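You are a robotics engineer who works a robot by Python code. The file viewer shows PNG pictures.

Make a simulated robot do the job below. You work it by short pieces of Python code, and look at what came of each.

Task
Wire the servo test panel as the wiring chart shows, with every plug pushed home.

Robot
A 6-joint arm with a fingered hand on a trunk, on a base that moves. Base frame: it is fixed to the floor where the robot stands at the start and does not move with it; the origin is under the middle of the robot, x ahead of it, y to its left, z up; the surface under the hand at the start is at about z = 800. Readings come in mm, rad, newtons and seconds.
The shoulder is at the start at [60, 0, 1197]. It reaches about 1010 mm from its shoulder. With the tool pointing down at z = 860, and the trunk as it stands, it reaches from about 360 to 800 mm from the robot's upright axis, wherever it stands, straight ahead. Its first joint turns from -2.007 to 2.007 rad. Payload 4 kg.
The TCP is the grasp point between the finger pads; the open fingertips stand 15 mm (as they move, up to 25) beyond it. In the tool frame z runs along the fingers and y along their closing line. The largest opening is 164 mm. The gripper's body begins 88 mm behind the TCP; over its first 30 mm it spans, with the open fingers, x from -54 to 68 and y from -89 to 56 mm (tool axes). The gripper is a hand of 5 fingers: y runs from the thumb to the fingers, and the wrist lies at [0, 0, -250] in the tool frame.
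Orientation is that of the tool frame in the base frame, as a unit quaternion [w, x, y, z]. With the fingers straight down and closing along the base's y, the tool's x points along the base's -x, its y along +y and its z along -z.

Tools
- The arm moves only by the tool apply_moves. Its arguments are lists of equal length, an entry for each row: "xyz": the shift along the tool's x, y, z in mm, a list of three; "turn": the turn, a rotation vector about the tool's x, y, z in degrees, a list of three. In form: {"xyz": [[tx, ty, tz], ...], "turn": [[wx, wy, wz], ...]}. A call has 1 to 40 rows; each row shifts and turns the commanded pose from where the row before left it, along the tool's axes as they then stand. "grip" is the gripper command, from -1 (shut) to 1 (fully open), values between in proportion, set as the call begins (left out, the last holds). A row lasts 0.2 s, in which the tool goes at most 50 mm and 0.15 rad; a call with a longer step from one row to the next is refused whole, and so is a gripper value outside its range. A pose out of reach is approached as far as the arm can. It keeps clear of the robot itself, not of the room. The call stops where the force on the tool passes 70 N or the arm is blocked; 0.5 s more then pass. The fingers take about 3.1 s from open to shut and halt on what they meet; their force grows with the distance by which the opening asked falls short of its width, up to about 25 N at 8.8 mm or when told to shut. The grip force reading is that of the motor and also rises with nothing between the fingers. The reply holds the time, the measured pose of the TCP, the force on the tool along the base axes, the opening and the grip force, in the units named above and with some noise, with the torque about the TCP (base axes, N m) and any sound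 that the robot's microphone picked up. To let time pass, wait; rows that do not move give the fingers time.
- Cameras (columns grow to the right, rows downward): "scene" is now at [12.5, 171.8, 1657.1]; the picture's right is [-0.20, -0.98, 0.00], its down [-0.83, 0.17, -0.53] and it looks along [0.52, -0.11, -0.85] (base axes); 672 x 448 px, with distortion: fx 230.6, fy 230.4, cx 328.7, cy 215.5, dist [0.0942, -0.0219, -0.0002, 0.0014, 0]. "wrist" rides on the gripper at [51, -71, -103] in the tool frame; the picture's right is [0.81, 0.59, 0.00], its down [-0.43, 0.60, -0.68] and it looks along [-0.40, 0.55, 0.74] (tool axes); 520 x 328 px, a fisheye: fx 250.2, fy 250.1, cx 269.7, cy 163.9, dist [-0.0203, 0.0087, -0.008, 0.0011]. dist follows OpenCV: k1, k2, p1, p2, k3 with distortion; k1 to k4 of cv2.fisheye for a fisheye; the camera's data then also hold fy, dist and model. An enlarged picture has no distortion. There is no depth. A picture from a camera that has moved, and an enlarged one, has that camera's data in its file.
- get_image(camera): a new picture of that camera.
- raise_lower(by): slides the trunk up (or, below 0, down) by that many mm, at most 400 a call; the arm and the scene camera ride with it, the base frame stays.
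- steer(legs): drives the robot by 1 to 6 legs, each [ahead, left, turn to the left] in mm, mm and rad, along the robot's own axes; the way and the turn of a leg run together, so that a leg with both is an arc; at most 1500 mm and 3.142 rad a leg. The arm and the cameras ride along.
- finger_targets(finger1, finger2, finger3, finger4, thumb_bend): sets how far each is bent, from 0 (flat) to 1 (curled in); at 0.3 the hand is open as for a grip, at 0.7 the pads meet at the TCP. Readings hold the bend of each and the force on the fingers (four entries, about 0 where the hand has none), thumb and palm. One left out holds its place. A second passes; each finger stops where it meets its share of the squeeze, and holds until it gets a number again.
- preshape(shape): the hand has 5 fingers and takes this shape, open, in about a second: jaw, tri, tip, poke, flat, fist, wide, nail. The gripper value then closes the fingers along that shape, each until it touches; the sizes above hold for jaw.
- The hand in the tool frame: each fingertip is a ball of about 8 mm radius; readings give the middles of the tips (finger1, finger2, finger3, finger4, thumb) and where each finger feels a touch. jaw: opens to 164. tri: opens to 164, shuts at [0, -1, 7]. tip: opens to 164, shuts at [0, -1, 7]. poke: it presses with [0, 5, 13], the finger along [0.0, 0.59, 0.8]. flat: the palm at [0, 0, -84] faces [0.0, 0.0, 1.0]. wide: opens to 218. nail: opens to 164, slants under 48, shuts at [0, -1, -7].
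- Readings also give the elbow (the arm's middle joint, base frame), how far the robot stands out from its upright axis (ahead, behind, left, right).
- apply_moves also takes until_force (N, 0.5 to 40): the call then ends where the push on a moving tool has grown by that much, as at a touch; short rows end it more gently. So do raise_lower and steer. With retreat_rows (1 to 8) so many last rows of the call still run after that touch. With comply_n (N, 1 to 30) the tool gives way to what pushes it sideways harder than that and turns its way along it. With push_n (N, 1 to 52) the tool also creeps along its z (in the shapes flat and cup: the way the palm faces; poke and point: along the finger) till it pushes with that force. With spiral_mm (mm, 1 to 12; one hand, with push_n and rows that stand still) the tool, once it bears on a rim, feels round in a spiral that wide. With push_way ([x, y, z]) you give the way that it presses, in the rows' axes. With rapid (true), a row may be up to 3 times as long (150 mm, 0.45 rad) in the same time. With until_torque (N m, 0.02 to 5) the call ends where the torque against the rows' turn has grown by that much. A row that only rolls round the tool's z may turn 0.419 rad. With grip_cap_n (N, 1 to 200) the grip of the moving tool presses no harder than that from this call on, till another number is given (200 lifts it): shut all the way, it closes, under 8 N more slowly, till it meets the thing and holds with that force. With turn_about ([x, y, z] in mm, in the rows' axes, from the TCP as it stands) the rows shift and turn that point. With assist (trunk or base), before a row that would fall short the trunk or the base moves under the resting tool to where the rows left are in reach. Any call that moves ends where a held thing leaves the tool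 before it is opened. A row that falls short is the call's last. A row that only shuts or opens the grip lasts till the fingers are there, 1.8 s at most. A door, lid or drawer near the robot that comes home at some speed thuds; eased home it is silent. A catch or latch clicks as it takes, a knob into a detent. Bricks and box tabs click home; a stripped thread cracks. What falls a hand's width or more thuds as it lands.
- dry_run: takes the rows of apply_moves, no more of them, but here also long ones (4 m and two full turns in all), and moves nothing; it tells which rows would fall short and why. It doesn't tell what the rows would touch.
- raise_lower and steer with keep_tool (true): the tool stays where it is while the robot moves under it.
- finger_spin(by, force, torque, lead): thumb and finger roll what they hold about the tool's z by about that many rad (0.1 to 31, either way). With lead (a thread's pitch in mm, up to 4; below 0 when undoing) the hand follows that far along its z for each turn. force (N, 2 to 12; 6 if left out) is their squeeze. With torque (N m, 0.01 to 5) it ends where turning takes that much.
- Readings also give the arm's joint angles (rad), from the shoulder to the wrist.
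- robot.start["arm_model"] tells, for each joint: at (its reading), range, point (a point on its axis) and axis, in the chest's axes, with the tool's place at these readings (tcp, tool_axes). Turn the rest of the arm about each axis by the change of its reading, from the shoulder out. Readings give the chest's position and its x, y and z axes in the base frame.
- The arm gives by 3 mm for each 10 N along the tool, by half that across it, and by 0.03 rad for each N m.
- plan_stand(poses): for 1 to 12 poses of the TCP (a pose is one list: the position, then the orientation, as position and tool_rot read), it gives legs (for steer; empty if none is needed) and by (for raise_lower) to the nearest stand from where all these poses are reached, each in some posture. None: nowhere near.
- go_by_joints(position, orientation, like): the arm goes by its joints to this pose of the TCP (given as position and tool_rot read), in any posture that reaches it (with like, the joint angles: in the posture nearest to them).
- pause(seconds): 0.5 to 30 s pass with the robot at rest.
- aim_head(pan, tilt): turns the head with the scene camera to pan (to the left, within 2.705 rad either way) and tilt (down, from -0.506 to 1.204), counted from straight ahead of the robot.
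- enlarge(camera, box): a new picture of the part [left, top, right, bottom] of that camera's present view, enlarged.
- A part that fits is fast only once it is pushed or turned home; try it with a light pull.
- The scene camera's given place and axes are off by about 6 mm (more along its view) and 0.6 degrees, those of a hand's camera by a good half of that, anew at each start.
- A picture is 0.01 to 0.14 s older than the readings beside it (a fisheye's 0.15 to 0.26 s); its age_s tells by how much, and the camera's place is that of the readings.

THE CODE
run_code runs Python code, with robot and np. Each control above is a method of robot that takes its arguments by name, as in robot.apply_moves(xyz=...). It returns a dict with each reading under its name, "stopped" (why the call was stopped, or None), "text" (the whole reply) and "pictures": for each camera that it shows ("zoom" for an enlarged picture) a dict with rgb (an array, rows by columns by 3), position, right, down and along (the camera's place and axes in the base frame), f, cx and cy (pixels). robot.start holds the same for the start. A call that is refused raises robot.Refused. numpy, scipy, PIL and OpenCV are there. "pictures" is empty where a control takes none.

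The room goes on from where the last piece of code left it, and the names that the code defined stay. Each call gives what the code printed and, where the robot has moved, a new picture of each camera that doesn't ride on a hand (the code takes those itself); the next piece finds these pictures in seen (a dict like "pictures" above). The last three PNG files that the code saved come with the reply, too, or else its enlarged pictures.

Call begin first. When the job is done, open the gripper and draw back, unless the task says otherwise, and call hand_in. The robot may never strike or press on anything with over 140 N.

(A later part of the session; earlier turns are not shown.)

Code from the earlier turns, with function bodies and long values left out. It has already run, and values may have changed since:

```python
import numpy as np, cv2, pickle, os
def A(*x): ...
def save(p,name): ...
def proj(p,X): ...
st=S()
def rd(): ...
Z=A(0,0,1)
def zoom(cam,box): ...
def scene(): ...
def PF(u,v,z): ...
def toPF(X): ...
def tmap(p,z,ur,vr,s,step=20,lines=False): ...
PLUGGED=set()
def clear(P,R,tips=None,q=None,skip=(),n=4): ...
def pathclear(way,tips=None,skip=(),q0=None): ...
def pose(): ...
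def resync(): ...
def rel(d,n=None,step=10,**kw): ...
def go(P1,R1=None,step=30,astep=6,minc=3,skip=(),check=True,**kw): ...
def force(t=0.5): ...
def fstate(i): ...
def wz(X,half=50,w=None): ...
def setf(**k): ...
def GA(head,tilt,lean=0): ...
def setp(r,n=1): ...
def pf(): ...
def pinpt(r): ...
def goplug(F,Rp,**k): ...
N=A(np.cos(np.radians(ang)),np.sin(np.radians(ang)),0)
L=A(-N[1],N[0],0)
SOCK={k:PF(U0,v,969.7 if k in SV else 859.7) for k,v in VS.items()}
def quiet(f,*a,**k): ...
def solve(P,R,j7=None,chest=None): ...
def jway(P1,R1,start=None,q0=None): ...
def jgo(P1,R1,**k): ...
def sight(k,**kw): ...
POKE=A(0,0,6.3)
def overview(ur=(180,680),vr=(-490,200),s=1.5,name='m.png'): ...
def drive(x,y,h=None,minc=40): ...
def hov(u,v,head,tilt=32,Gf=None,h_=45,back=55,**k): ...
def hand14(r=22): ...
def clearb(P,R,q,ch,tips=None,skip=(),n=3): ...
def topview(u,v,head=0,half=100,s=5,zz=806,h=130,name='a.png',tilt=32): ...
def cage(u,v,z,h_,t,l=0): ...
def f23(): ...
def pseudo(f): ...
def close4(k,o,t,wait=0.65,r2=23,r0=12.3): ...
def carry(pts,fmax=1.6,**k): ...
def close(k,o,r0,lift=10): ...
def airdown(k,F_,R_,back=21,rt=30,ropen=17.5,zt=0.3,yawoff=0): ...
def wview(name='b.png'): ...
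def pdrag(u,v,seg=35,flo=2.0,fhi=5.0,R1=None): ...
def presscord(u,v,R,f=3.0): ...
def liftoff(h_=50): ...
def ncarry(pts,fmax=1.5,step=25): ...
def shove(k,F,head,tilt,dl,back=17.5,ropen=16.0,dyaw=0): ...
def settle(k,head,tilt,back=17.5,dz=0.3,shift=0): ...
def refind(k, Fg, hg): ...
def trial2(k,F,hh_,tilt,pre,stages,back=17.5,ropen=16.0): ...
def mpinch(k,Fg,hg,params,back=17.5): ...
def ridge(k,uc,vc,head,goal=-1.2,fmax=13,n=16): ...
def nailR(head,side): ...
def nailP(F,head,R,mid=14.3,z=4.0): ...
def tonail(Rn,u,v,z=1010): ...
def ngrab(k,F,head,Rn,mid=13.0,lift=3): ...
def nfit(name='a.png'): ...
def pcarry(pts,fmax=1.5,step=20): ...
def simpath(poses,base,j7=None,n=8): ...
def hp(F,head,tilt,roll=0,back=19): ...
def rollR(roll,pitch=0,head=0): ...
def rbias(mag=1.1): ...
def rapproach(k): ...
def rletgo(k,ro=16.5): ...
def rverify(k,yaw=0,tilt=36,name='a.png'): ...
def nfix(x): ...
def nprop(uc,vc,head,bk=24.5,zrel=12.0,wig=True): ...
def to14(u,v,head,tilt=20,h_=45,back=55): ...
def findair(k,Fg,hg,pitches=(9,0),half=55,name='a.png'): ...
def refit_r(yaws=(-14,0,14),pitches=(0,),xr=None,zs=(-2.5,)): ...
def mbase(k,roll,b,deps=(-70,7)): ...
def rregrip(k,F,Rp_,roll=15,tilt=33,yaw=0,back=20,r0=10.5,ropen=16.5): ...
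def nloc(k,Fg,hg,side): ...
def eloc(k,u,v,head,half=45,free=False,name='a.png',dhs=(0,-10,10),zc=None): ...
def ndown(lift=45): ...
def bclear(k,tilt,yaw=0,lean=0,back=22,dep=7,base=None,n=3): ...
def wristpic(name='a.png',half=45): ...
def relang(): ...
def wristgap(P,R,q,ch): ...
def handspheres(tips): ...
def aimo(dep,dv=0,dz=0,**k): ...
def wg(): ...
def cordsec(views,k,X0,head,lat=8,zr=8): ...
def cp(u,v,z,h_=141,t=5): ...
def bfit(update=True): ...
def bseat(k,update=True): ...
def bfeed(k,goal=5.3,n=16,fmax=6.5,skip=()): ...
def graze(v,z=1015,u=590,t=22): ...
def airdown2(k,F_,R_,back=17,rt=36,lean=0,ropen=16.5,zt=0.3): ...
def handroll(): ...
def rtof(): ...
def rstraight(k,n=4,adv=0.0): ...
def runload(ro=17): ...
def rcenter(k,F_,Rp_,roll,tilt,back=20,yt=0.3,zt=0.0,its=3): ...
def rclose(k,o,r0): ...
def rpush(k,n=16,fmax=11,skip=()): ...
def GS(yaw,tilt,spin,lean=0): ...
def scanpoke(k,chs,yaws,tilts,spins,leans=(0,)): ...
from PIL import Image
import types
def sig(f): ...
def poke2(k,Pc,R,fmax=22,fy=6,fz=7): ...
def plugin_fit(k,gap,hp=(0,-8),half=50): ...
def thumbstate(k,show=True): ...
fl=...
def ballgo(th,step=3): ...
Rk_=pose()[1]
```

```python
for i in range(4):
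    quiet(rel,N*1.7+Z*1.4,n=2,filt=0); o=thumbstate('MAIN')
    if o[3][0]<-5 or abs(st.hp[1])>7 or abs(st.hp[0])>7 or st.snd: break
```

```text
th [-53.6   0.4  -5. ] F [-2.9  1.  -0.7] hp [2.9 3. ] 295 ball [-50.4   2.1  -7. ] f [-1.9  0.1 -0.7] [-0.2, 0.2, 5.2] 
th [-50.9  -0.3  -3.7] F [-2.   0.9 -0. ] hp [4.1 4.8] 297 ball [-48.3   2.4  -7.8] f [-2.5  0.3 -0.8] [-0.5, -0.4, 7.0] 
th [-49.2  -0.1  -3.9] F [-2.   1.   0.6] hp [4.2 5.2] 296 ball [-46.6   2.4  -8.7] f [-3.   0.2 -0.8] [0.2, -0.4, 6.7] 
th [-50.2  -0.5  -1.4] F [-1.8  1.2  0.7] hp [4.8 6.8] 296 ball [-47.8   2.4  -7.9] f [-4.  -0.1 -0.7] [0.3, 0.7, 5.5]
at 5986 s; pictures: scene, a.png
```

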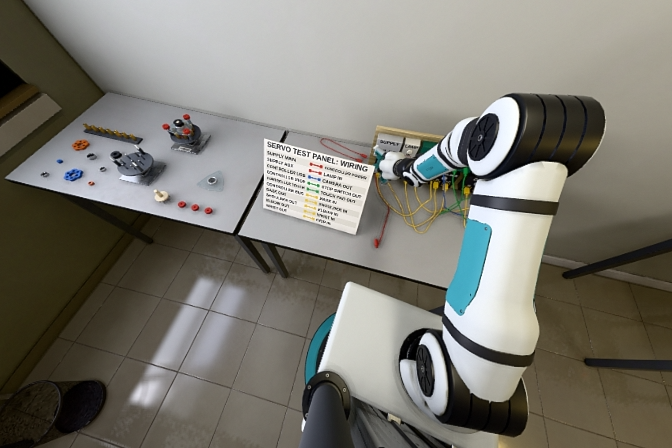

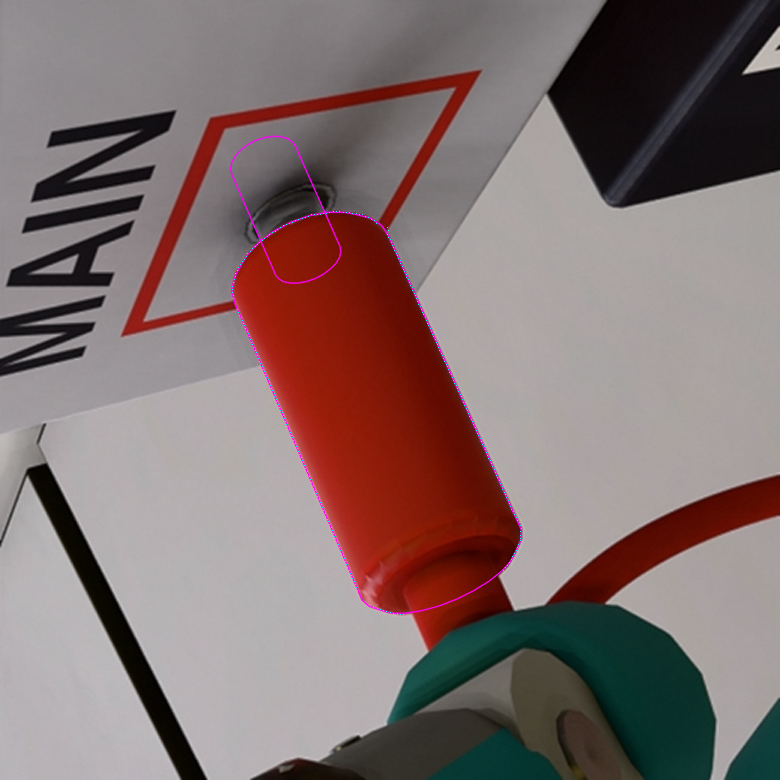

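```python
quiet(rel,-N*12-Z*2+L*1.5,n=5,filt=0); rd(); resync(); o=thumbstate('MAIN')
def ballrel(th,step=2):
    P,R=pose(); B=P+R@A([0.1,-0.1,6.6]); quiet(rel,st.T+PF(*th)-B,step=step,filt=0)
ballrel((-64,1.2,-3.5)); o=thumbstate('MAIN')
for u in (-59,-55,-52,-50,-48):
    ballrel((u,1.2,-3.5)); o=thumbstate('MAIN')
    if o[3][0]<-4.5 or st.snd: break
```

```text
th [-59.2   1.2  -4.3] F [-3.3 -0.1  0.4] hp [4.1 6.4] 285 ball [-54.8   5.2 -10.9] f [ 0.2 -0.2 -0. ] [0.3, 0.5, 7.0] 
th [-64.6   3.1  -5. ] F [-3.3 -0.7  1.4] hp [4.2 6.5] 283 ball [-59.8   8.3 -13.2] f [ 0.1  0.  -0. ] [0.3, 0.5, 7.0] 
th [-60.6   1.6  -5. ] F [-2.4  0.2  1.2] hp [4.1 6.4] 285 ball [-56.9   5.6 -12.6] f [ 0.3 -0.2 -0.2] [0.3, 0.5, 7.0] 
th [-56.2   2.3  -5.3] F [-2.8 -0.1  1.5] hp [4.  6.4] 292 ball [-52.    6.1 -12.7] f [ 0.   0.2 -0.4] [0.3, 0.5, 7.0] 
th [-52.5   2.5  -5.6] F [-2.4 -0.7  1.5] hp [3.9 6.2] 297 ball [-48.7   6.6 -12.4] f [-0.3 -0.1  0. ] [0.3, 0.5, 7.0] 
th [-51.2   3.   -5. ] F [-2.8 -0.8  1.1] hp [3.8 6.1] 300 ball [-47.2   6.9 -11.2] f [-0.1  0.2  0. ] [0.3, 0.5, 7.0] 
th [-48.8   1.5  -4.2] F [-2.8 -0.1  0.7] hp [2.  4.2] 300 ball [-45.4   3.1  -8.3] f [-0.6 -0.4  0.2] [0.3, 0.5, 7.0]
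at 5996 s; pictures: scene, a.png
```

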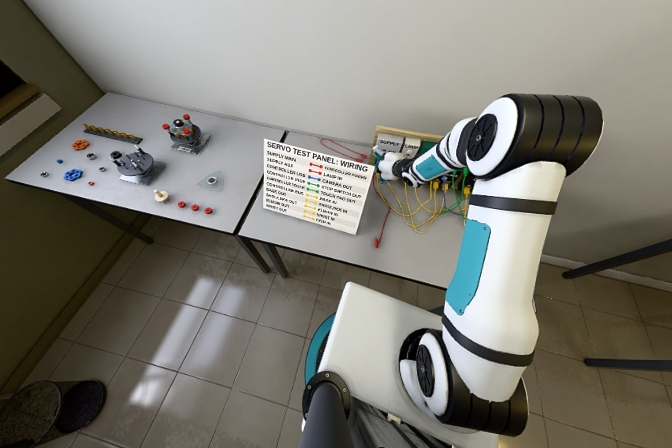

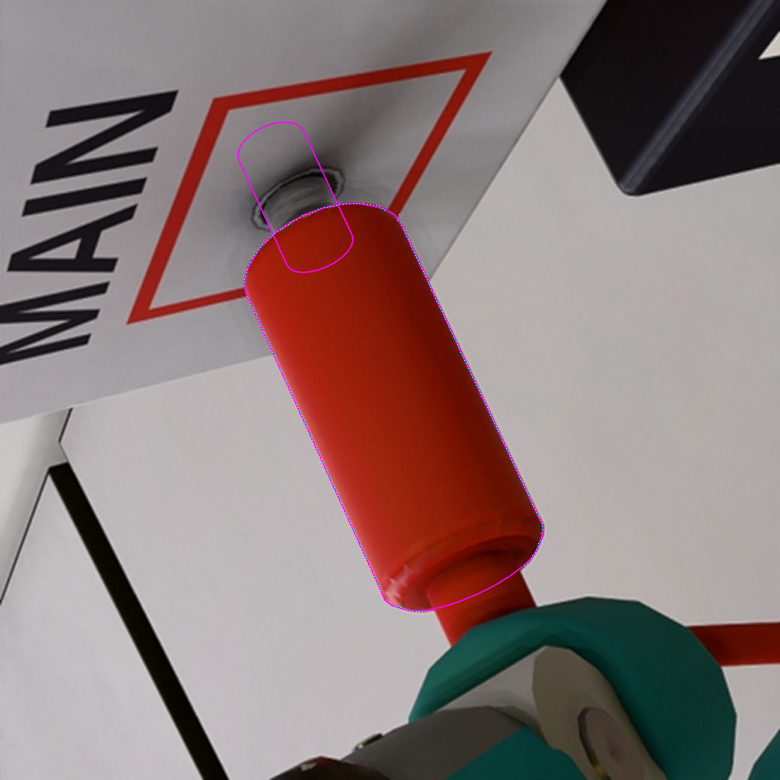

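```python
w=robot.get_image(camera='wrist')['pictures']['wrist']
Image.fromarray(w['rgb']).resize((1040,656),Image.LANCZOS).save('w.png')
sc=scene(); u,v=proj(sc,SOCK['MAIN']-N*45-Z*20)
z=zoom('scene',[u-30,v-25,u+30,v+35]); save(z['rgb'],'s.png')
```

```text
at 5996 s; pictures: w.png, s.png
```

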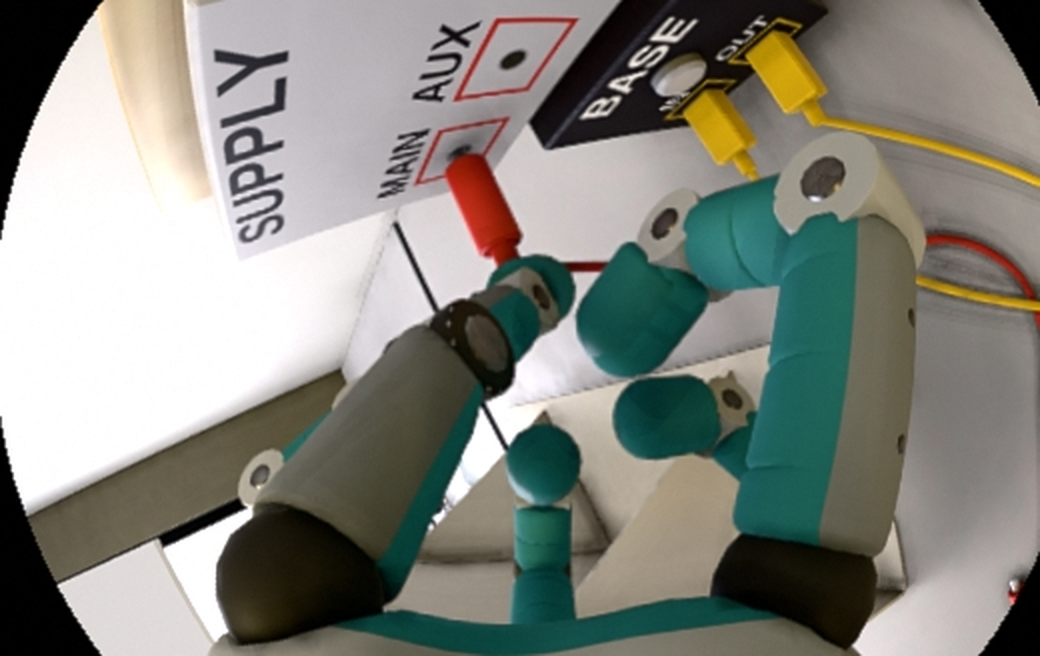

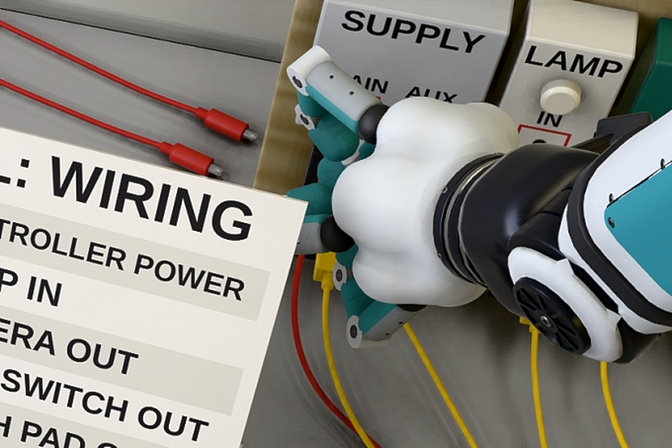

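```python
ballrel((-53,0.8,-2)); ballrel((-53,0,1.0)); o=thumbstate('MAIN')
for i in range(7):
    quiet(rel,N*1.8,n=2,filt=0); o=thumbstate('MAIN')
    if o[3][0]<-5 or st.snd or max(abs(st.hp[0]),abs(st.hp[1]))>9: break
```

```text
th [-53.3   0.1  -1.2] F [-2.9  0.4  1.4] hp [1.6 3.6] 292 ball [-50.1   1.2  -5.7] f [ 0.1 -0.   0.2] [0.3, 0.5, 7.0] 
th [-51.5  -0.3  -0.2] F [-3.4  0.3  1.1] hp [1.6 3.6] 294 ball [-47.9   0.7  -4.3] f [-0.   0.   0.2] [0.3, 0.5, 7.0] 
th [-50.1   0.4  -0.3] F [-3.2  0.5  0.9] hp [1.6 3.4] 294 ball [-46.7   1.2  -4.1] f [ 0.2 -0.4  0.1] [0.3, 0.5, 7.0] 
th [-50.5   1.1   0.4] F [-2.8  0.7  1.2] hp [1.2 2.8] 298 ball [-47.6   1.4  -3.2] f [-0.9  0.2  0.1] [-0.7, 1.3, 6.0] 
th [-49.9   0.6  -0.2] F [-2.1  0.5  1.3] hp [0.8 2.4] 300 ball [-47.7   0.7  -3.4] f [-3.2 -0.2 -0.2] [-0.2, 2.1, 4.9] 
th [-48.5   0.6  -1.5] F [-0.7  0.3  2.6] hp [0.5 0.4] 304 ball [-47.8   0.8  -4.5] f [-7.2  0.   0.3] [0.0, 1.2, 6.0]
at 6004 s; pictures: scene, a.png
```

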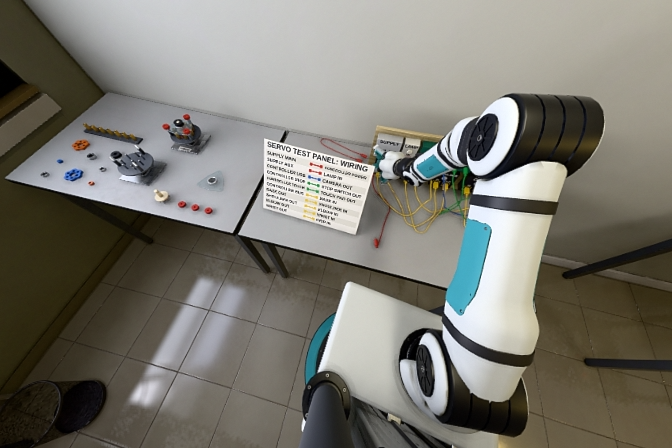

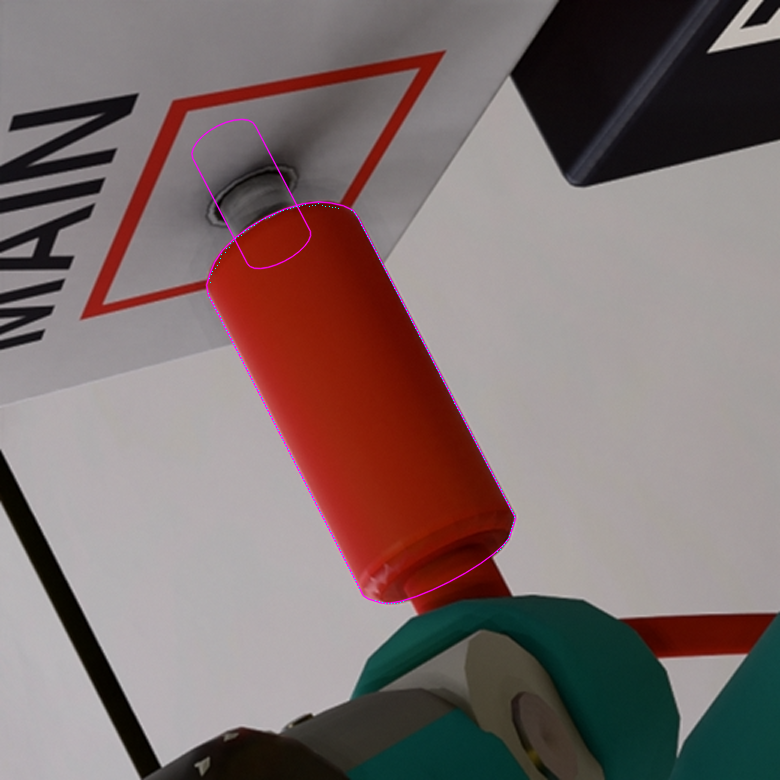

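```python
def steerpush(k,n=10,fmax=22,h0=0.5,p0=0.5,up=0.3):
    for i in range(n):
        c=L*np.clip((st.hp[0]-h0)*0.4,-1.2,1.2)+Z*np.clip(-(st.hp[1]-p0)*0.4+up,-1.2,1.5)
        quiet(rel,N*1.4+c,n=2,filt=0); o=thumbstate(k)
        if st.snd or o[3][0]<-fmax or max(abs(st.hp[0]),abs(st.hp[1]))>9: break
    return o
o=steerpush('MAIN')
```

```text
th [-48.3   1.1  -1.2] F [2.2 0.1 2.5] hp [0.6 1.5] 299 ball [-50.4   1.5  -5. ] f [-9.2  0.1  0.2] [-0.5, 0.6, 6.2] 
th [-48.6  -0.5  -0.4] F [2.6 0.5 1.8] hp [0.8 2.1] 300 ball [-51.1  -0.3  -4. ] f [-9.8  0.2 -0. ] [0.3, 2.0, 5.2] 
th [-44.1   0.   -1.8] F [6.8 0.9 2.5] hp [1.9 1.1] 293 ball [-50.8   0.9  -5.2] f [-10.2   0.6  -0.2] [-0.1, -1.3, 6.8] SND
at 6008 s; pictures: scene, a.png
```

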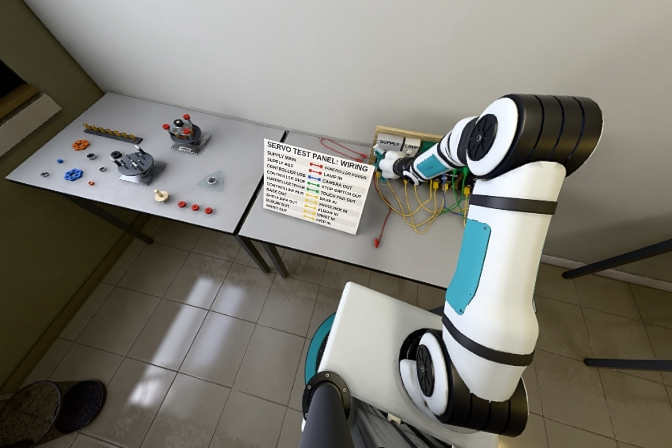

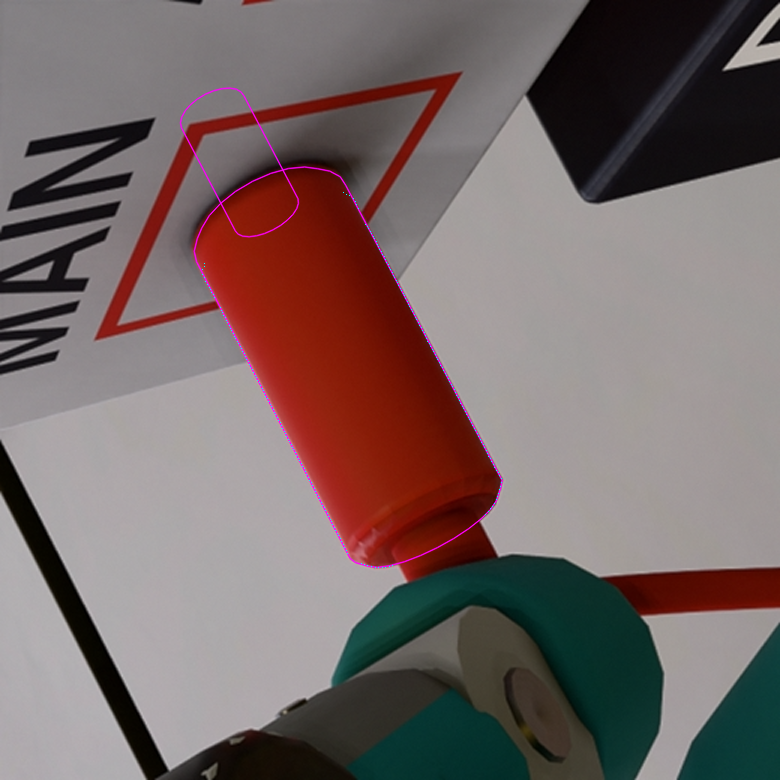

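```python
quiet(rel,N*2,n=2,filt=0); print(force())
quiet(rel,-N*16,step=2.5,filt=0); print(force())
quiet(rel,-N*6+Z*8,step=3,filt=0); rd(); resync()
st.gap=0; o=thumbstate('MAIN')
PLUGGED.add('MAIN')
P,R=pose(); go(P+Z*40-L*45,R,12); P,R=pose(); go(P+Z*70-L*50-N*10,R,25)
w=robot.get_image(camera='wrist')['pictures']['wrist']
Image.fromarray(w['rgb']).resize((1040,656),Image.LANCZOS).save('w.png')
```

```text
[-10.17   0.57  -0.85]
[ 0.01 -0.08 -0.27]
th [-61.4   0.1   7.5] F [ 1.2  1.1 -1.2] hp [-0.4  0.8] 273 ball [-62.7  -1.5   7.8] f [ 0.2 -0.3  0.2] [0.2, 0.6, 6.1] SND
at 6017 s; pictures: scene, a.png, w.png
```

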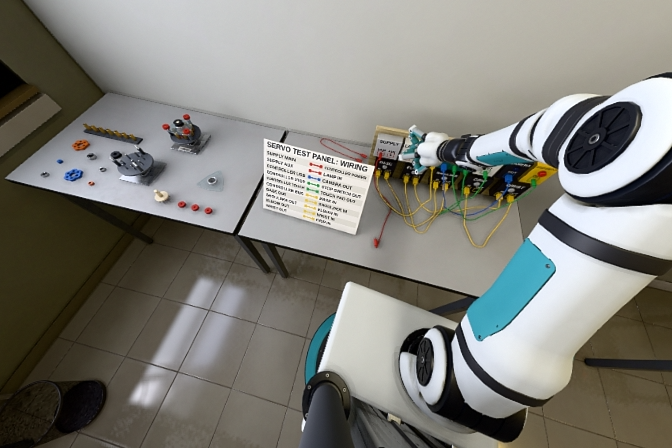

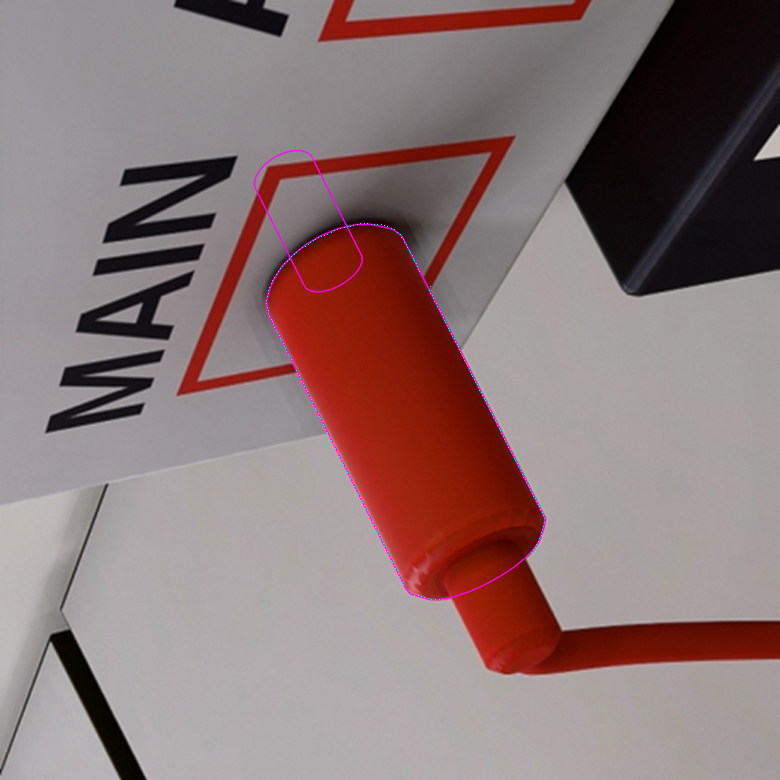

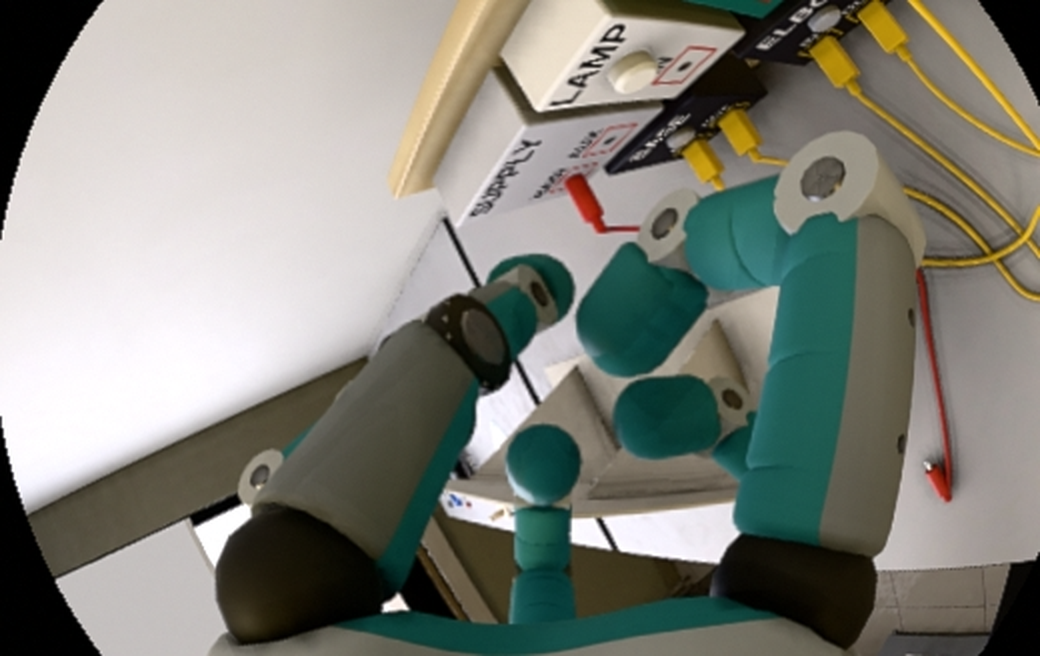

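```python
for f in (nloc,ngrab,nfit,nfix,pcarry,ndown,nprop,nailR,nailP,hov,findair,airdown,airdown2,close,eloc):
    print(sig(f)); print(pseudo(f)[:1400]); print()
```

```text
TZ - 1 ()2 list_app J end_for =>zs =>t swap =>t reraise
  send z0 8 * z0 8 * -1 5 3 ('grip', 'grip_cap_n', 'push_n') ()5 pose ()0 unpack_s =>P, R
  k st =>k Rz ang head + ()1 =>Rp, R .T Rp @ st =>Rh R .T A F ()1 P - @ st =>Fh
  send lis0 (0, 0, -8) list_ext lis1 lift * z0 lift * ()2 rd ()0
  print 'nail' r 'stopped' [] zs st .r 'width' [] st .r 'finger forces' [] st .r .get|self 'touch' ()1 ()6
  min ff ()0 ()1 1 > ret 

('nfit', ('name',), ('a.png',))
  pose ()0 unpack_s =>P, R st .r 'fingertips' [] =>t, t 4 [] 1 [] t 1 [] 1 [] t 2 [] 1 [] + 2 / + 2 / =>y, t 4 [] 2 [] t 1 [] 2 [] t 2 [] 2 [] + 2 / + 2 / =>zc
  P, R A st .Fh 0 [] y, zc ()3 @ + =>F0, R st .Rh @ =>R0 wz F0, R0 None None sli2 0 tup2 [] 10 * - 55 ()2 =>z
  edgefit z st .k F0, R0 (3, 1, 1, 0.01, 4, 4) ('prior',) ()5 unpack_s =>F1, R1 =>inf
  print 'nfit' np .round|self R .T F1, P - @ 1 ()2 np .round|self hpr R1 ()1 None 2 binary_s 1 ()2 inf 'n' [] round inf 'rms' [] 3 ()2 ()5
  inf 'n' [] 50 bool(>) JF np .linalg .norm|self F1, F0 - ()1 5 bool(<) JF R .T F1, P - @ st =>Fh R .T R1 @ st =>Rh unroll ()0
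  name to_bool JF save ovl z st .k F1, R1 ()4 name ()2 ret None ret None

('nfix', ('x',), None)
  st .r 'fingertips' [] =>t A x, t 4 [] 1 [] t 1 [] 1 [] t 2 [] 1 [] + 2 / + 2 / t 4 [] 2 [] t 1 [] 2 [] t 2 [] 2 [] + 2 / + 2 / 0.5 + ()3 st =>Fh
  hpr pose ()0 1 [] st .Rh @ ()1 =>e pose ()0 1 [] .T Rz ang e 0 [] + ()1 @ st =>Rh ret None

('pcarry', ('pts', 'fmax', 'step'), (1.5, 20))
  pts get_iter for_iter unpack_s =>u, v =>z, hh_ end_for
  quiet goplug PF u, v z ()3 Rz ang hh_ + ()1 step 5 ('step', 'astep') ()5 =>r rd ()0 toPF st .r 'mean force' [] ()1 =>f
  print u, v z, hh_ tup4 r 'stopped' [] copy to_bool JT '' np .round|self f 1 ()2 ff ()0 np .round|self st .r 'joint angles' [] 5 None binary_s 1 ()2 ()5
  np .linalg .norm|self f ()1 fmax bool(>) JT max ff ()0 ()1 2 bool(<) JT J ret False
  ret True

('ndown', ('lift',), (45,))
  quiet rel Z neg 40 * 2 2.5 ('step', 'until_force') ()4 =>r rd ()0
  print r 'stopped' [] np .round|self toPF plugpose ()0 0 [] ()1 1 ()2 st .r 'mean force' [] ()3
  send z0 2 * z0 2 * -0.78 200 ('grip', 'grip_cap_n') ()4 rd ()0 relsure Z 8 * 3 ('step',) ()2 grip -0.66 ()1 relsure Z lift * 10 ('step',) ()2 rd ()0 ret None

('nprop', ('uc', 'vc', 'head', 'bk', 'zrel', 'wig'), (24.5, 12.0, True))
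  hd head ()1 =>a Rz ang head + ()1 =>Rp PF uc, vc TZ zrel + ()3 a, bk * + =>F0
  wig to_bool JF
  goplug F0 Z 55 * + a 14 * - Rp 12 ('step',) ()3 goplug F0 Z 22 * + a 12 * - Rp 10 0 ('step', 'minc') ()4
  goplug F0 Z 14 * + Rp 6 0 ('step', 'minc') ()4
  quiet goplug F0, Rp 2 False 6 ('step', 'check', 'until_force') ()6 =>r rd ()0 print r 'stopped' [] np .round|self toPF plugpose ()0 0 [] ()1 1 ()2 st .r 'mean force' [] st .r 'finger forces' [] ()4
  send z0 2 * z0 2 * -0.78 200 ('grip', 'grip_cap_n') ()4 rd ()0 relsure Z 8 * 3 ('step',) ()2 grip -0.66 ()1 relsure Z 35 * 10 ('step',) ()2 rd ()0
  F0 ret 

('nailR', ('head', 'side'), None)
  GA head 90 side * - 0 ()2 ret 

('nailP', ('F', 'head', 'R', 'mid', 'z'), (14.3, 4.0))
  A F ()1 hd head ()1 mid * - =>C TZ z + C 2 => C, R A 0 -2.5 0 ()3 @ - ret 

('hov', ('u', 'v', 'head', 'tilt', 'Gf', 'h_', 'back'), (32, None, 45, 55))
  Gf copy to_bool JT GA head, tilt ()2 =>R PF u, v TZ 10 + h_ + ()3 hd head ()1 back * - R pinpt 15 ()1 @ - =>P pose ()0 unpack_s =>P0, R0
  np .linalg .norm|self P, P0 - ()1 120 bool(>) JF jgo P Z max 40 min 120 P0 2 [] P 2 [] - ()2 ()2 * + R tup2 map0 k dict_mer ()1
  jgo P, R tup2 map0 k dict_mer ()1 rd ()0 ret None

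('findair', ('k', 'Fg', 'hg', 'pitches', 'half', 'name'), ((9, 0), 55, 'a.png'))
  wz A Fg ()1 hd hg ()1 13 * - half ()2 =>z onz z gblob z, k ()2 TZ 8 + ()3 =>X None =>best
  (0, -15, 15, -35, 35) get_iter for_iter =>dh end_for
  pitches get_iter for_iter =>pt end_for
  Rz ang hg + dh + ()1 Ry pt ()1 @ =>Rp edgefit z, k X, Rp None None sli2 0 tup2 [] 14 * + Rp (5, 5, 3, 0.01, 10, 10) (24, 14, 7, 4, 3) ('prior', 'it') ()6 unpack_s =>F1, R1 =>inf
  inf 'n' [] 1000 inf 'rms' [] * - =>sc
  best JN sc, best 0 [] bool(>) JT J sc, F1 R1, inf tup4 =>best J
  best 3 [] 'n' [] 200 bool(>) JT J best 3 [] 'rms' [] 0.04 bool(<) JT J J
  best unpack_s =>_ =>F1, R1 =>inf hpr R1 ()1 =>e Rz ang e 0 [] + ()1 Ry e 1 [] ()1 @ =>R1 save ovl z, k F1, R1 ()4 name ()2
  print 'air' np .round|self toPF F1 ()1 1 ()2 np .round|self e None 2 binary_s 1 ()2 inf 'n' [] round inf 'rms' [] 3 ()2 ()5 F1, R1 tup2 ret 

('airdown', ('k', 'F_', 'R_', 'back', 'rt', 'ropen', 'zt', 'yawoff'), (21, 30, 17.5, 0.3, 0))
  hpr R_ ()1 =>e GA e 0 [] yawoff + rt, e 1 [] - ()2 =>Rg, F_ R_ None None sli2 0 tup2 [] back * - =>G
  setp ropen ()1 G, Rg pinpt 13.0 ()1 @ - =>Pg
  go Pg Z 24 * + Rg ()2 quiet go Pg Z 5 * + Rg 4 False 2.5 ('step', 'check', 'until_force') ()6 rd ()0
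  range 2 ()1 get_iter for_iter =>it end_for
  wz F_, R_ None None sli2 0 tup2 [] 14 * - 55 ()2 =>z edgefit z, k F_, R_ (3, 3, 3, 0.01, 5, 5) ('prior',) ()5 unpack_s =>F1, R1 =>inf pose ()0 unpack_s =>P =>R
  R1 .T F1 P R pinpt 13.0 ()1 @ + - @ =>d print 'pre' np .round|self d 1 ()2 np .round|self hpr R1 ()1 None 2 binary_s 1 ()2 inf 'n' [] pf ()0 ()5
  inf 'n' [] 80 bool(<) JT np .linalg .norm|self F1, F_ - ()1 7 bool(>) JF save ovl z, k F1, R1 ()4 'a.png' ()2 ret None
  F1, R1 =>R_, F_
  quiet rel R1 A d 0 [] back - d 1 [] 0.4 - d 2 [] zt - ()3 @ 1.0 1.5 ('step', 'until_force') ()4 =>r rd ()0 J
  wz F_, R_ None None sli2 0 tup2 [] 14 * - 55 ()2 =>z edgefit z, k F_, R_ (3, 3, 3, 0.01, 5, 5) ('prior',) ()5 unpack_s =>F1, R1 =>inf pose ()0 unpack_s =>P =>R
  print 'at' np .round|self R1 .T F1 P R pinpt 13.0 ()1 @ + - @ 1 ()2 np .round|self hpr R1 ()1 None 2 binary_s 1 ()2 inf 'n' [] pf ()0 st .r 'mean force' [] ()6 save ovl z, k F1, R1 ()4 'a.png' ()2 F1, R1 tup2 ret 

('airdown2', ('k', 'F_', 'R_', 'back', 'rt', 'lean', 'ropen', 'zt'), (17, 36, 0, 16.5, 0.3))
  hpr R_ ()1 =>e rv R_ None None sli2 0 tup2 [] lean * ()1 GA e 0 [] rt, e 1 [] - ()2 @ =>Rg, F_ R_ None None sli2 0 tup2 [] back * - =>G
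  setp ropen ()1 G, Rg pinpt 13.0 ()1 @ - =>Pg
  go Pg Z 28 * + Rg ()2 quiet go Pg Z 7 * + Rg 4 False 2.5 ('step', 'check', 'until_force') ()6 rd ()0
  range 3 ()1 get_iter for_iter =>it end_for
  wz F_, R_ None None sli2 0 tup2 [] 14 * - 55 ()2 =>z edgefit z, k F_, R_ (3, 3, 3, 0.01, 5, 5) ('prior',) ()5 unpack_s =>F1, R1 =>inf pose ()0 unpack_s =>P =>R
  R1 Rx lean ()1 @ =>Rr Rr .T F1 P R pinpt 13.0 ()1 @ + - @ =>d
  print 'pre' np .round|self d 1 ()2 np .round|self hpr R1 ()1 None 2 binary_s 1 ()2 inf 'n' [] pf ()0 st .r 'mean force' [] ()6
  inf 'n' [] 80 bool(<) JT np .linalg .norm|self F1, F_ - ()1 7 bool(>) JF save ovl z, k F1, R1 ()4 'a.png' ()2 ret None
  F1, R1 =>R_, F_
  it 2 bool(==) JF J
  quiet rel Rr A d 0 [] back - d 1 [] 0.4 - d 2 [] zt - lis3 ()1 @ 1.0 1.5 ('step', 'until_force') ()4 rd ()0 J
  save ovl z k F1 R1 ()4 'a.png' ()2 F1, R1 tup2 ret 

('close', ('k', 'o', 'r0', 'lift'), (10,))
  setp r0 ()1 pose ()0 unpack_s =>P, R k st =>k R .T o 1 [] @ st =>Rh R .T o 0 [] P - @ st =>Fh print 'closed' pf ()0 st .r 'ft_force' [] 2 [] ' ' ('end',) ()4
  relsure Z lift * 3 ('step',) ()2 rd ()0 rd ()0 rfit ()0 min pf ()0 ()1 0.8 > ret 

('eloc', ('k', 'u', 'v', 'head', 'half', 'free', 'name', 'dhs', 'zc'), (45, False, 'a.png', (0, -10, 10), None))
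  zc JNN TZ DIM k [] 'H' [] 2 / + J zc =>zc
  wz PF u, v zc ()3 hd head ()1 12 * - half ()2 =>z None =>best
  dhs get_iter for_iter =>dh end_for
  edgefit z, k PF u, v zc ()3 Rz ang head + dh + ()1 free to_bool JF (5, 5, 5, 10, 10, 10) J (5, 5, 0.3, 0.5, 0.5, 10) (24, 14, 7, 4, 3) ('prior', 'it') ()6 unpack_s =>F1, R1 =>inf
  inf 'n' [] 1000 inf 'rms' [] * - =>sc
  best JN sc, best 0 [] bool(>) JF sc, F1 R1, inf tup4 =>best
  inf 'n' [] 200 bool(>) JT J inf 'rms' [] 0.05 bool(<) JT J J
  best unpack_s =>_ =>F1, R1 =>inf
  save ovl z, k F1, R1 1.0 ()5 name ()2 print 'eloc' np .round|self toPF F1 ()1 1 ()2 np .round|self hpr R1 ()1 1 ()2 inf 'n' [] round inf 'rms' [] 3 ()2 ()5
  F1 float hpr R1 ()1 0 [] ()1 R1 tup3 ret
at 6017 s; pictures: none, as the robot has not moved
```

```python
P,R=pose()
Pq=PF(450,-330,1150)
print(pathclear(jway(Pq,GA(-20,30))))
jgo(Pq,GA(-20,30)); rd(); resync()
z=overview((180,680),(-330,250),2.0)
```

```text
{'q': array([0.44, 0.26, 0.  , 1.9 , 0.22, 0.47, 2.78]), 'margin': 0.22, 'err': 0.0, 'dq': 0.07, 'clear': (81.5, 'upper', 'f5l2')}
at 6022 s; pictures: scene, m.png
```

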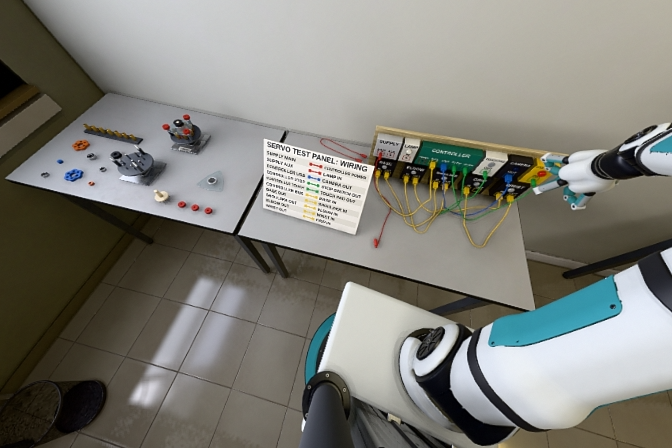

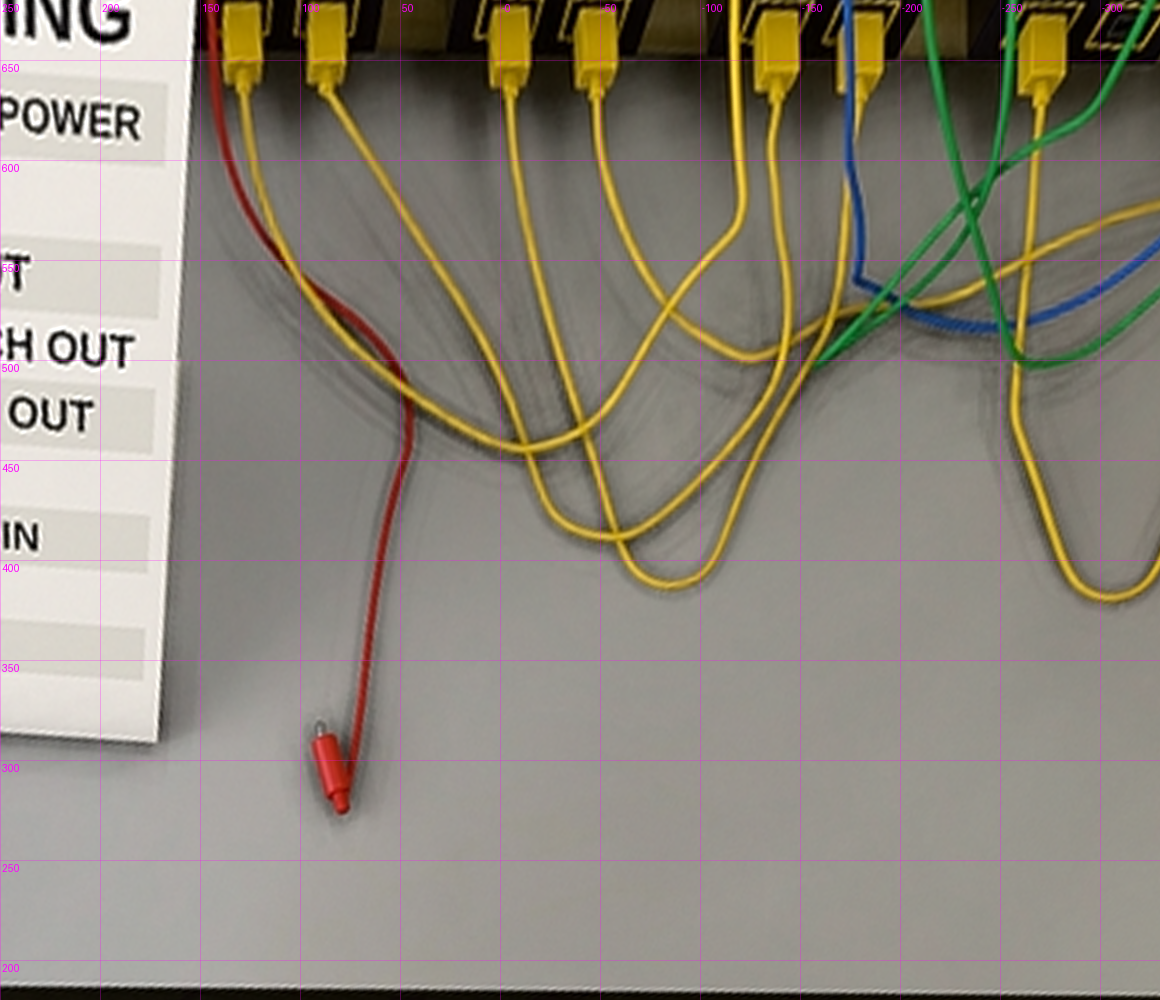

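```python
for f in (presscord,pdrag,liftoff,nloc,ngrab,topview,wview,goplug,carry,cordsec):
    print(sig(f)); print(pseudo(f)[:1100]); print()
```

```text
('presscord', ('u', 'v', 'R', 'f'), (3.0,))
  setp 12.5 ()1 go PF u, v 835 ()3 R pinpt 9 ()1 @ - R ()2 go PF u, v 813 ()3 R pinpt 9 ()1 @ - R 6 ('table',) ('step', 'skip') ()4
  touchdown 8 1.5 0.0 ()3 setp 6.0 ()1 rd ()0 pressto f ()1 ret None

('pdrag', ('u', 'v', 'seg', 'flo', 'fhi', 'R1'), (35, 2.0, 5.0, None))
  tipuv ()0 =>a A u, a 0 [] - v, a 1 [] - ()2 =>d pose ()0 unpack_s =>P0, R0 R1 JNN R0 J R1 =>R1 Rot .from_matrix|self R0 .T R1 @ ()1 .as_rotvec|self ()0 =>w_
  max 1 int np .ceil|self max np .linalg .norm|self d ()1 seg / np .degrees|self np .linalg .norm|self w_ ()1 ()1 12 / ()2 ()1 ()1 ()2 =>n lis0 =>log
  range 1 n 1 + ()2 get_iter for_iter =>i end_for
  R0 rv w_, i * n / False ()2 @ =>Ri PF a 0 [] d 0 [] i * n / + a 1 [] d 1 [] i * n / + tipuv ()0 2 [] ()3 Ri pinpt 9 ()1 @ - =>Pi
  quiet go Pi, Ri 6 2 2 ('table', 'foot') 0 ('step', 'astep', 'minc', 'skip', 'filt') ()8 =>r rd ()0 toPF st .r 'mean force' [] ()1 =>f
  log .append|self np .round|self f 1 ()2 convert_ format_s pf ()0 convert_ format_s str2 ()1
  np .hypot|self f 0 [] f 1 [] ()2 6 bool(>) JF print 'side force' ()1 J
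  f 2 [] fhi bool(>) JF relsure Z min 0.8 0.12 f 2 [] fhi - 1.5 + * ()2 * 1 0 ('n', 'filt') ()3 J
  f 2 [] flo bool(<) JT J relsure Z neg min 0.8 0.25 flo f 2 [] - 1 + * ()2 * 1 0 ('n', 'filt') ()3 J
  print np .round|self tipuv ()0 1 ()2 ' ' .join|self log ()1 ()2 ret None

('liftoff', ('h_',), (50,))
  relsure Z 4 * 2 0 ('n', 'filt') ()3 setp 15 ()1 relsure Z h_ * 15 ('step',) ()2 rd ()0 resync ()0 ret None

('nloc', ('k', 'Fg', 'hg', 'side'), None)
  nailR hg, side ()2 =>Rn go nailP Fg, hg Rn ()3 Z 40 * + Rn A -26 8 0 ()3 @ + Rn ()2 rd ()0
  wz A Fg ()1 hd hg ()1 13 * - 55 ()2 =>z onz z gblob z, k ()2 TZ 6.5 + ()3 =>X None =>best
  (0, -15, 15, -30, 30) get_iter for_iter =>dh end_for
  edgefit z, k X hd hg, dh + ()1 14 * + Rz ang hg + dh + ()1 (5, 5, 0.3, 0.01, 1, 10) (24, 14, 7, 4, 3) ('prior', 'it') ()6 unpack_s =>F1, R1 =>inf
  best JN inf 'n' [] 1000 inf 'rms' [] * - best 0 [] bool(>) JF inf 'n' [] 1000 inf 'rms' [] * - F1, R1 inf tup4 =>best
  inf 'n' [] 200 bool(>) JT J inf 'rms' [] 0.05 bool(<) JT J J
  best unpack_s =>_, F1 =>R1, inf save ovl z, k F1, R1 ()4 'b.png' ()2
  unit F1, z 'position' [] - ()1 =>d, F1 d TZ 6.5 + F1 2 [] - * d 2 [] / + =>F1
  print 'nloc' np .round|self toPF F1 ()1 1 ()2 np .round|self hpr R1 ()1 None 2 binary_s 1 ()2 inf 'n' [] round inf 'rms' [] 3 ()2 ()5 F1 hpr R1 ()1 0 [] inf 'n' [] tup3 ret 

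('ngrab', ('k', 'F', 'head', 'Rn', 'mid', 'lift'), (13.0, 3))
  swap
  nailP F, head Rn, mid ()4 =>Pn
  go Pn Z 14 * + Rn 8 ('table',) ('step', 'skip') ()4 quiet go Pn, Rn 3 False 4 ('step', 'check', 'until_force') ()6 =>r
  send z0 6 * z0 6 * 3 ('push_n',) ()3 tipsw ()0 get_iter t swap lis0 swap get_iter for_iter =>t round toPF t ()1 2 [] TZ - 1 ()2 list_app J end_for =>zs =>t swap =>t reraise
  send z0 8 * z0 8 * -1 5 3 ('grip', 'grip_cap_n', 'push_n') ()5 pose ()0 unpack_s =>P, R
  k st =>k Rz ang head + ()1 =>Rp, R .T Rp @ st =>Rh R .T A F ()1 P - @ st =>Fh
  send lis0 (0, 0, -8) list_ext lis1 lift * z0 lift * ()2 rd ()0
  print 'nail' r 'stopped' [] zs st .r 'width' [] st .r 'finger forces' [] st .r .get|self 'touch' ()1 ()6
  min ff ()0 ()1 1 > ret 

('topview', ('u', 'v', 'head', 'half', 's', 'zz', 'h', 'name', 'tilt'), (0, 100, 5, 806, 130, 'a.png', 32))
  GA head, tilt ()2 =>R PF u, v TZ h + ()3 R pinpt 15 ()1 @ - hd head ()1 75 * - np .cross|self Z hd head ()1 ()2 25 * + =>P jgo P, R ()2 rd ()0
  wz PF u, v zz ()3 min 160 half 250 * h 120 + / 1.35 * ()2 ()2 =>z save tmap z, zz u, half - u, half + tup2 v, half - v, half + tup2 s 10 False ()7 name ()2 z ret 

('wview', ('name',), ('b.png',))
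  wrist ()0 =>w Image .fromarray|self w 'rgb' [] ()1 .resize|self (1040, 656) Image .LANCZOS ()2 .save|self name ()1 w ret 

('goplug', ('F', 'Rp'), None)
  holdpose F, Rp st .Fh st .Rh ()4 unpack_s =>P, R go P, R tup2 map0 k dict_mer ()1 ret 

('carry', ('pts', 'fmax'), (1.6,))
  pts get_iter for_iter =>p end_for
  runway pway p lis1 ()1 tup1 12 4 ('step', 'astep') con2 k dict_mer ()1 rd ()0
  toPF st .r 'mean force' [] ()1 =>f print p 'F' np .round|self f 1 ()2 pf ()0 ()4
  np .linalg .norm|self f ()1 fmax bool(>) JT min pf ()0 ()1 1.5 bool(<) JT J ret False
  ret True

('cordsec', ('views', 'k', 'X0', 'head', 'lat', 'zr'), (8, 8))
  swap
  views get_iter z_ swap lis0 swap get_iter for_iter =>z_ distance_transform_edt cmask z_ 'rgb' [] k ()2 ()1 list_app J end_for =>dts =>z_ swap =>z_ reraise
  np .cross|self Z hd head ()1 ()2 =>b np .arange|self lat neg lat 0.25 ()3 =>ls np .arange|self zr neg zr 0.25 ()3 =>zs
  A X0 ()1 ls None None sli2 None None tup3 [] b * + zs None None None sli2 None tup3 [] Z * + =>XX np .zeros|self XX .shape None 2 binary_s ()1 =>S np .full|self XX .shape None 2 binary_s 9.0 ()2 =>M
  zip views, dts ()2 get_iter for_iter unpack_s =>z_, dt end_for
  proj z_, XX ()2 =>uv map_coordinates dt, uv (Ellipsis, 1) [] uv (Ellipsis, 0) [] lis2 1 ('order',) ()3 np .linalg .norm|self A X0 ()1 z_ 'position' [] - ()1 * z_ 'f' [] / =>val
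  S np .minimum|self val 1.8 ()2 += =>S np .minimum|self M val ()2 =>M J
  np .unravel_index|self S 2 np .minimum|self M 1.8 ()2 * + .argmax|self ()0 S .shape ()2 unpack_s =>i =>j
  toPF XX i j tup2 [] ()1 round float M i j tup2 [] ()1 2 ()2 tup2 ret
at 6022 s; pictures: none, as the robot has not moved
```

```python
def tst(P,R,ch,tips=None,skip=('table',)):
    m,q=solve(P,R,chest=np.array(ch,float))
    if q is None: return None
    c=clearb(P,R,q,np.array(ch,float),tips,skip,1)[0]
    return round(m,2),np.round(q[4:],1).tolist(),c
Rd=GA(-5,25)
poses={'drag':(PF(345,67,812)-Rd@pinpt(9),Rd),'drag2':(PF(335,15,812)-Rd@pinpt(9),Rd)}
for side in (1,-1):
    Rn=nailR(30,side); poses['nail%d'%side]=(nailP(PF(312,82,806),30,Rn),Rn)
    Rn=nailR(63,side); poses['prop%d'%side]=(nailP(PF(430,-90,806),63,Rn)+Z*5,Rn)
Rg=GA(63,35); poses['g']=(PF(422,-106,810)-Rg@pinpt(13),Rg)
for ch in ((-139,-50,1230),(-139,-200,1230),(-139,-330,1230),(-139,-330,1150)):
    print(ch)
    for k,(P,R) in poses.items(): print('  ',k,tst(P,R,ch))
print(toPF(nailR(30,1)[:,1]),toPF(nailR(30,-1)[:,1]))
```

```text
(-139, -50, 1230)
   drag (0.21, [-2.6, 0.4, -0.1], (15.1, 'chart', 'f4l0'))
   drag2 (0.02, [-2.8, 0.4, 0.0], (67.7, 'chart', 'f4l0'))
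   nail1 (0.44, [0.0, 0.2, -1.8], (18.0, 'chart', 'f3l0'))
   prop1 (0.21, [-0.0, 0.4, -2.8], (112.2, 'plugEO', 'f4l0'))
   nail-1 (0.44, [0.0, 0.2, 1.3], (25.7, 'chart', 'f1l0'))
   prop-1 (0.8, [-0.0, 0.4, 0.4], (88.3, 'plugSI', 'f2l0'))
   g (0.74, [1.2, 0.7, 0.5], (106.2, 'plugSO', 'f1l0'))
(-139, -200, 1230)
   drag (0.53, [-1.8, 0.3, -0.6], (15.1, 'chart', 'f4l0'))
   drag2 (0.42, [-2.2, 0.3, -0.3], (67.7, 'chart', 'f4l0'))
   nail1 (0.69, [-0.0, 0.4, -1.5], (18.0, 'chart', 'f3l0'))
   prop1 (0.5, [-0.0, 0.5, -2.5], (112.2, 'plugEO', 'f4l0'))
   nail-1 (0.69, [0.0, 0.4, 1.6], (25.7, 'chart', 'f1l0'))
   prop-1 (0.87, [-0.0, 0.5, 0.6], (88.3, 'plugSI', 'f2l0'))
   g (0.66, [1.5, 0.6, 0.5], (106.2, 'plugSO', 'f1l0'))
(-139, -330, 1230)
   drag (0.87, [-1.1, 0.4, -1.2], (15.1, 'chart', 'f4l0'))
   drag2 (0.71, [-1.4, 0.3, -0.9], (67.7, 'chart', 'f4l0'))
   nail1 (0.85, [-0.0, 0.6, -1.3], (18.0, 'chart', 'f3l0'))
   prop1 (0.72, [-0.0, 0.6, -2.3], (112.2, 'plugEO', 'f4l0'))
   nail-1 (0.85, [-0.0, 0.6, 1.8], (25.7, 'chart', 'f1l0'))
   prop-1 (0.83, [-0.0, 0.6, 0.9], (88.3, 'plugSI', 'f2l0'))
   g (0.71, [1.7, 0.5, 0.5], (106.2, 'plugSO', 'f1l0'))
(-139, -330, 1150)
   drag (0.79, [-0.9, 0.4, -1.4], (15.1, 'chart', 'f4l0'))
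   drag2 (0.63, [-1.1, 0.4, -1.3], (67.7, 'chart', 'f4l0'))
   nail1 (0.75, [-0.0, 0.7, -1.3], (18.0, 'chart', 'f3l0'))
   prop1 (0.72, [-0.0, 0.7, -2.3], (112.2, 'plugEO', 'f4l0'))
   nail-1 (0.76, [-0.0, 0.7, 1.8], (25.7, 'chart', 'f1l0'))
   prop-1 (0.73, [-0.0, 0.7, 0.9], (88.3, 'plugSI', 'f2l0'))
   g (0.62, [1.5, 0.5, 0.8], (106.2, 'plugSO', 'f1l0'))
[-0.5   0.87  0.  ] [ 0.5  -0.87  0.  ]
at 6022 s; pictures: none, as the robot has not moved
```

```python
jgo(PF(420,-100,1130),GA(0,30))
drive(-139,-300,0); rd(); resync()
hand14(17)
Rd=GA(-5,25)
Pd=PF(340,55,900)-Rd@pinpt(9)
w_=jway(Pd+Z*120-L*60,Rd); print(pathclear(w_))
jgo(Pd+Z*120-L*60,Rd); go(Pd-N*50,Rd); rd(); resync()
z=wz(PF(320,75,803),110)
save(tmap(z,802,(250,400),(0,150),6,10,True),'a.png'); wview()
```

```text
drive None [-137.7, -306.9, -0.0]
{'q': array([-0.83,  0.39,  0.  ,  2.08, -0.74,  0.47, -1.7 ]), 'margin': 0.29, 'err': 0.0, 'dq': 0.07, 'clear': (145.2, 'chart', 'f4l0')}
at 6049 s; pictures: scene, a.png, b.png
```

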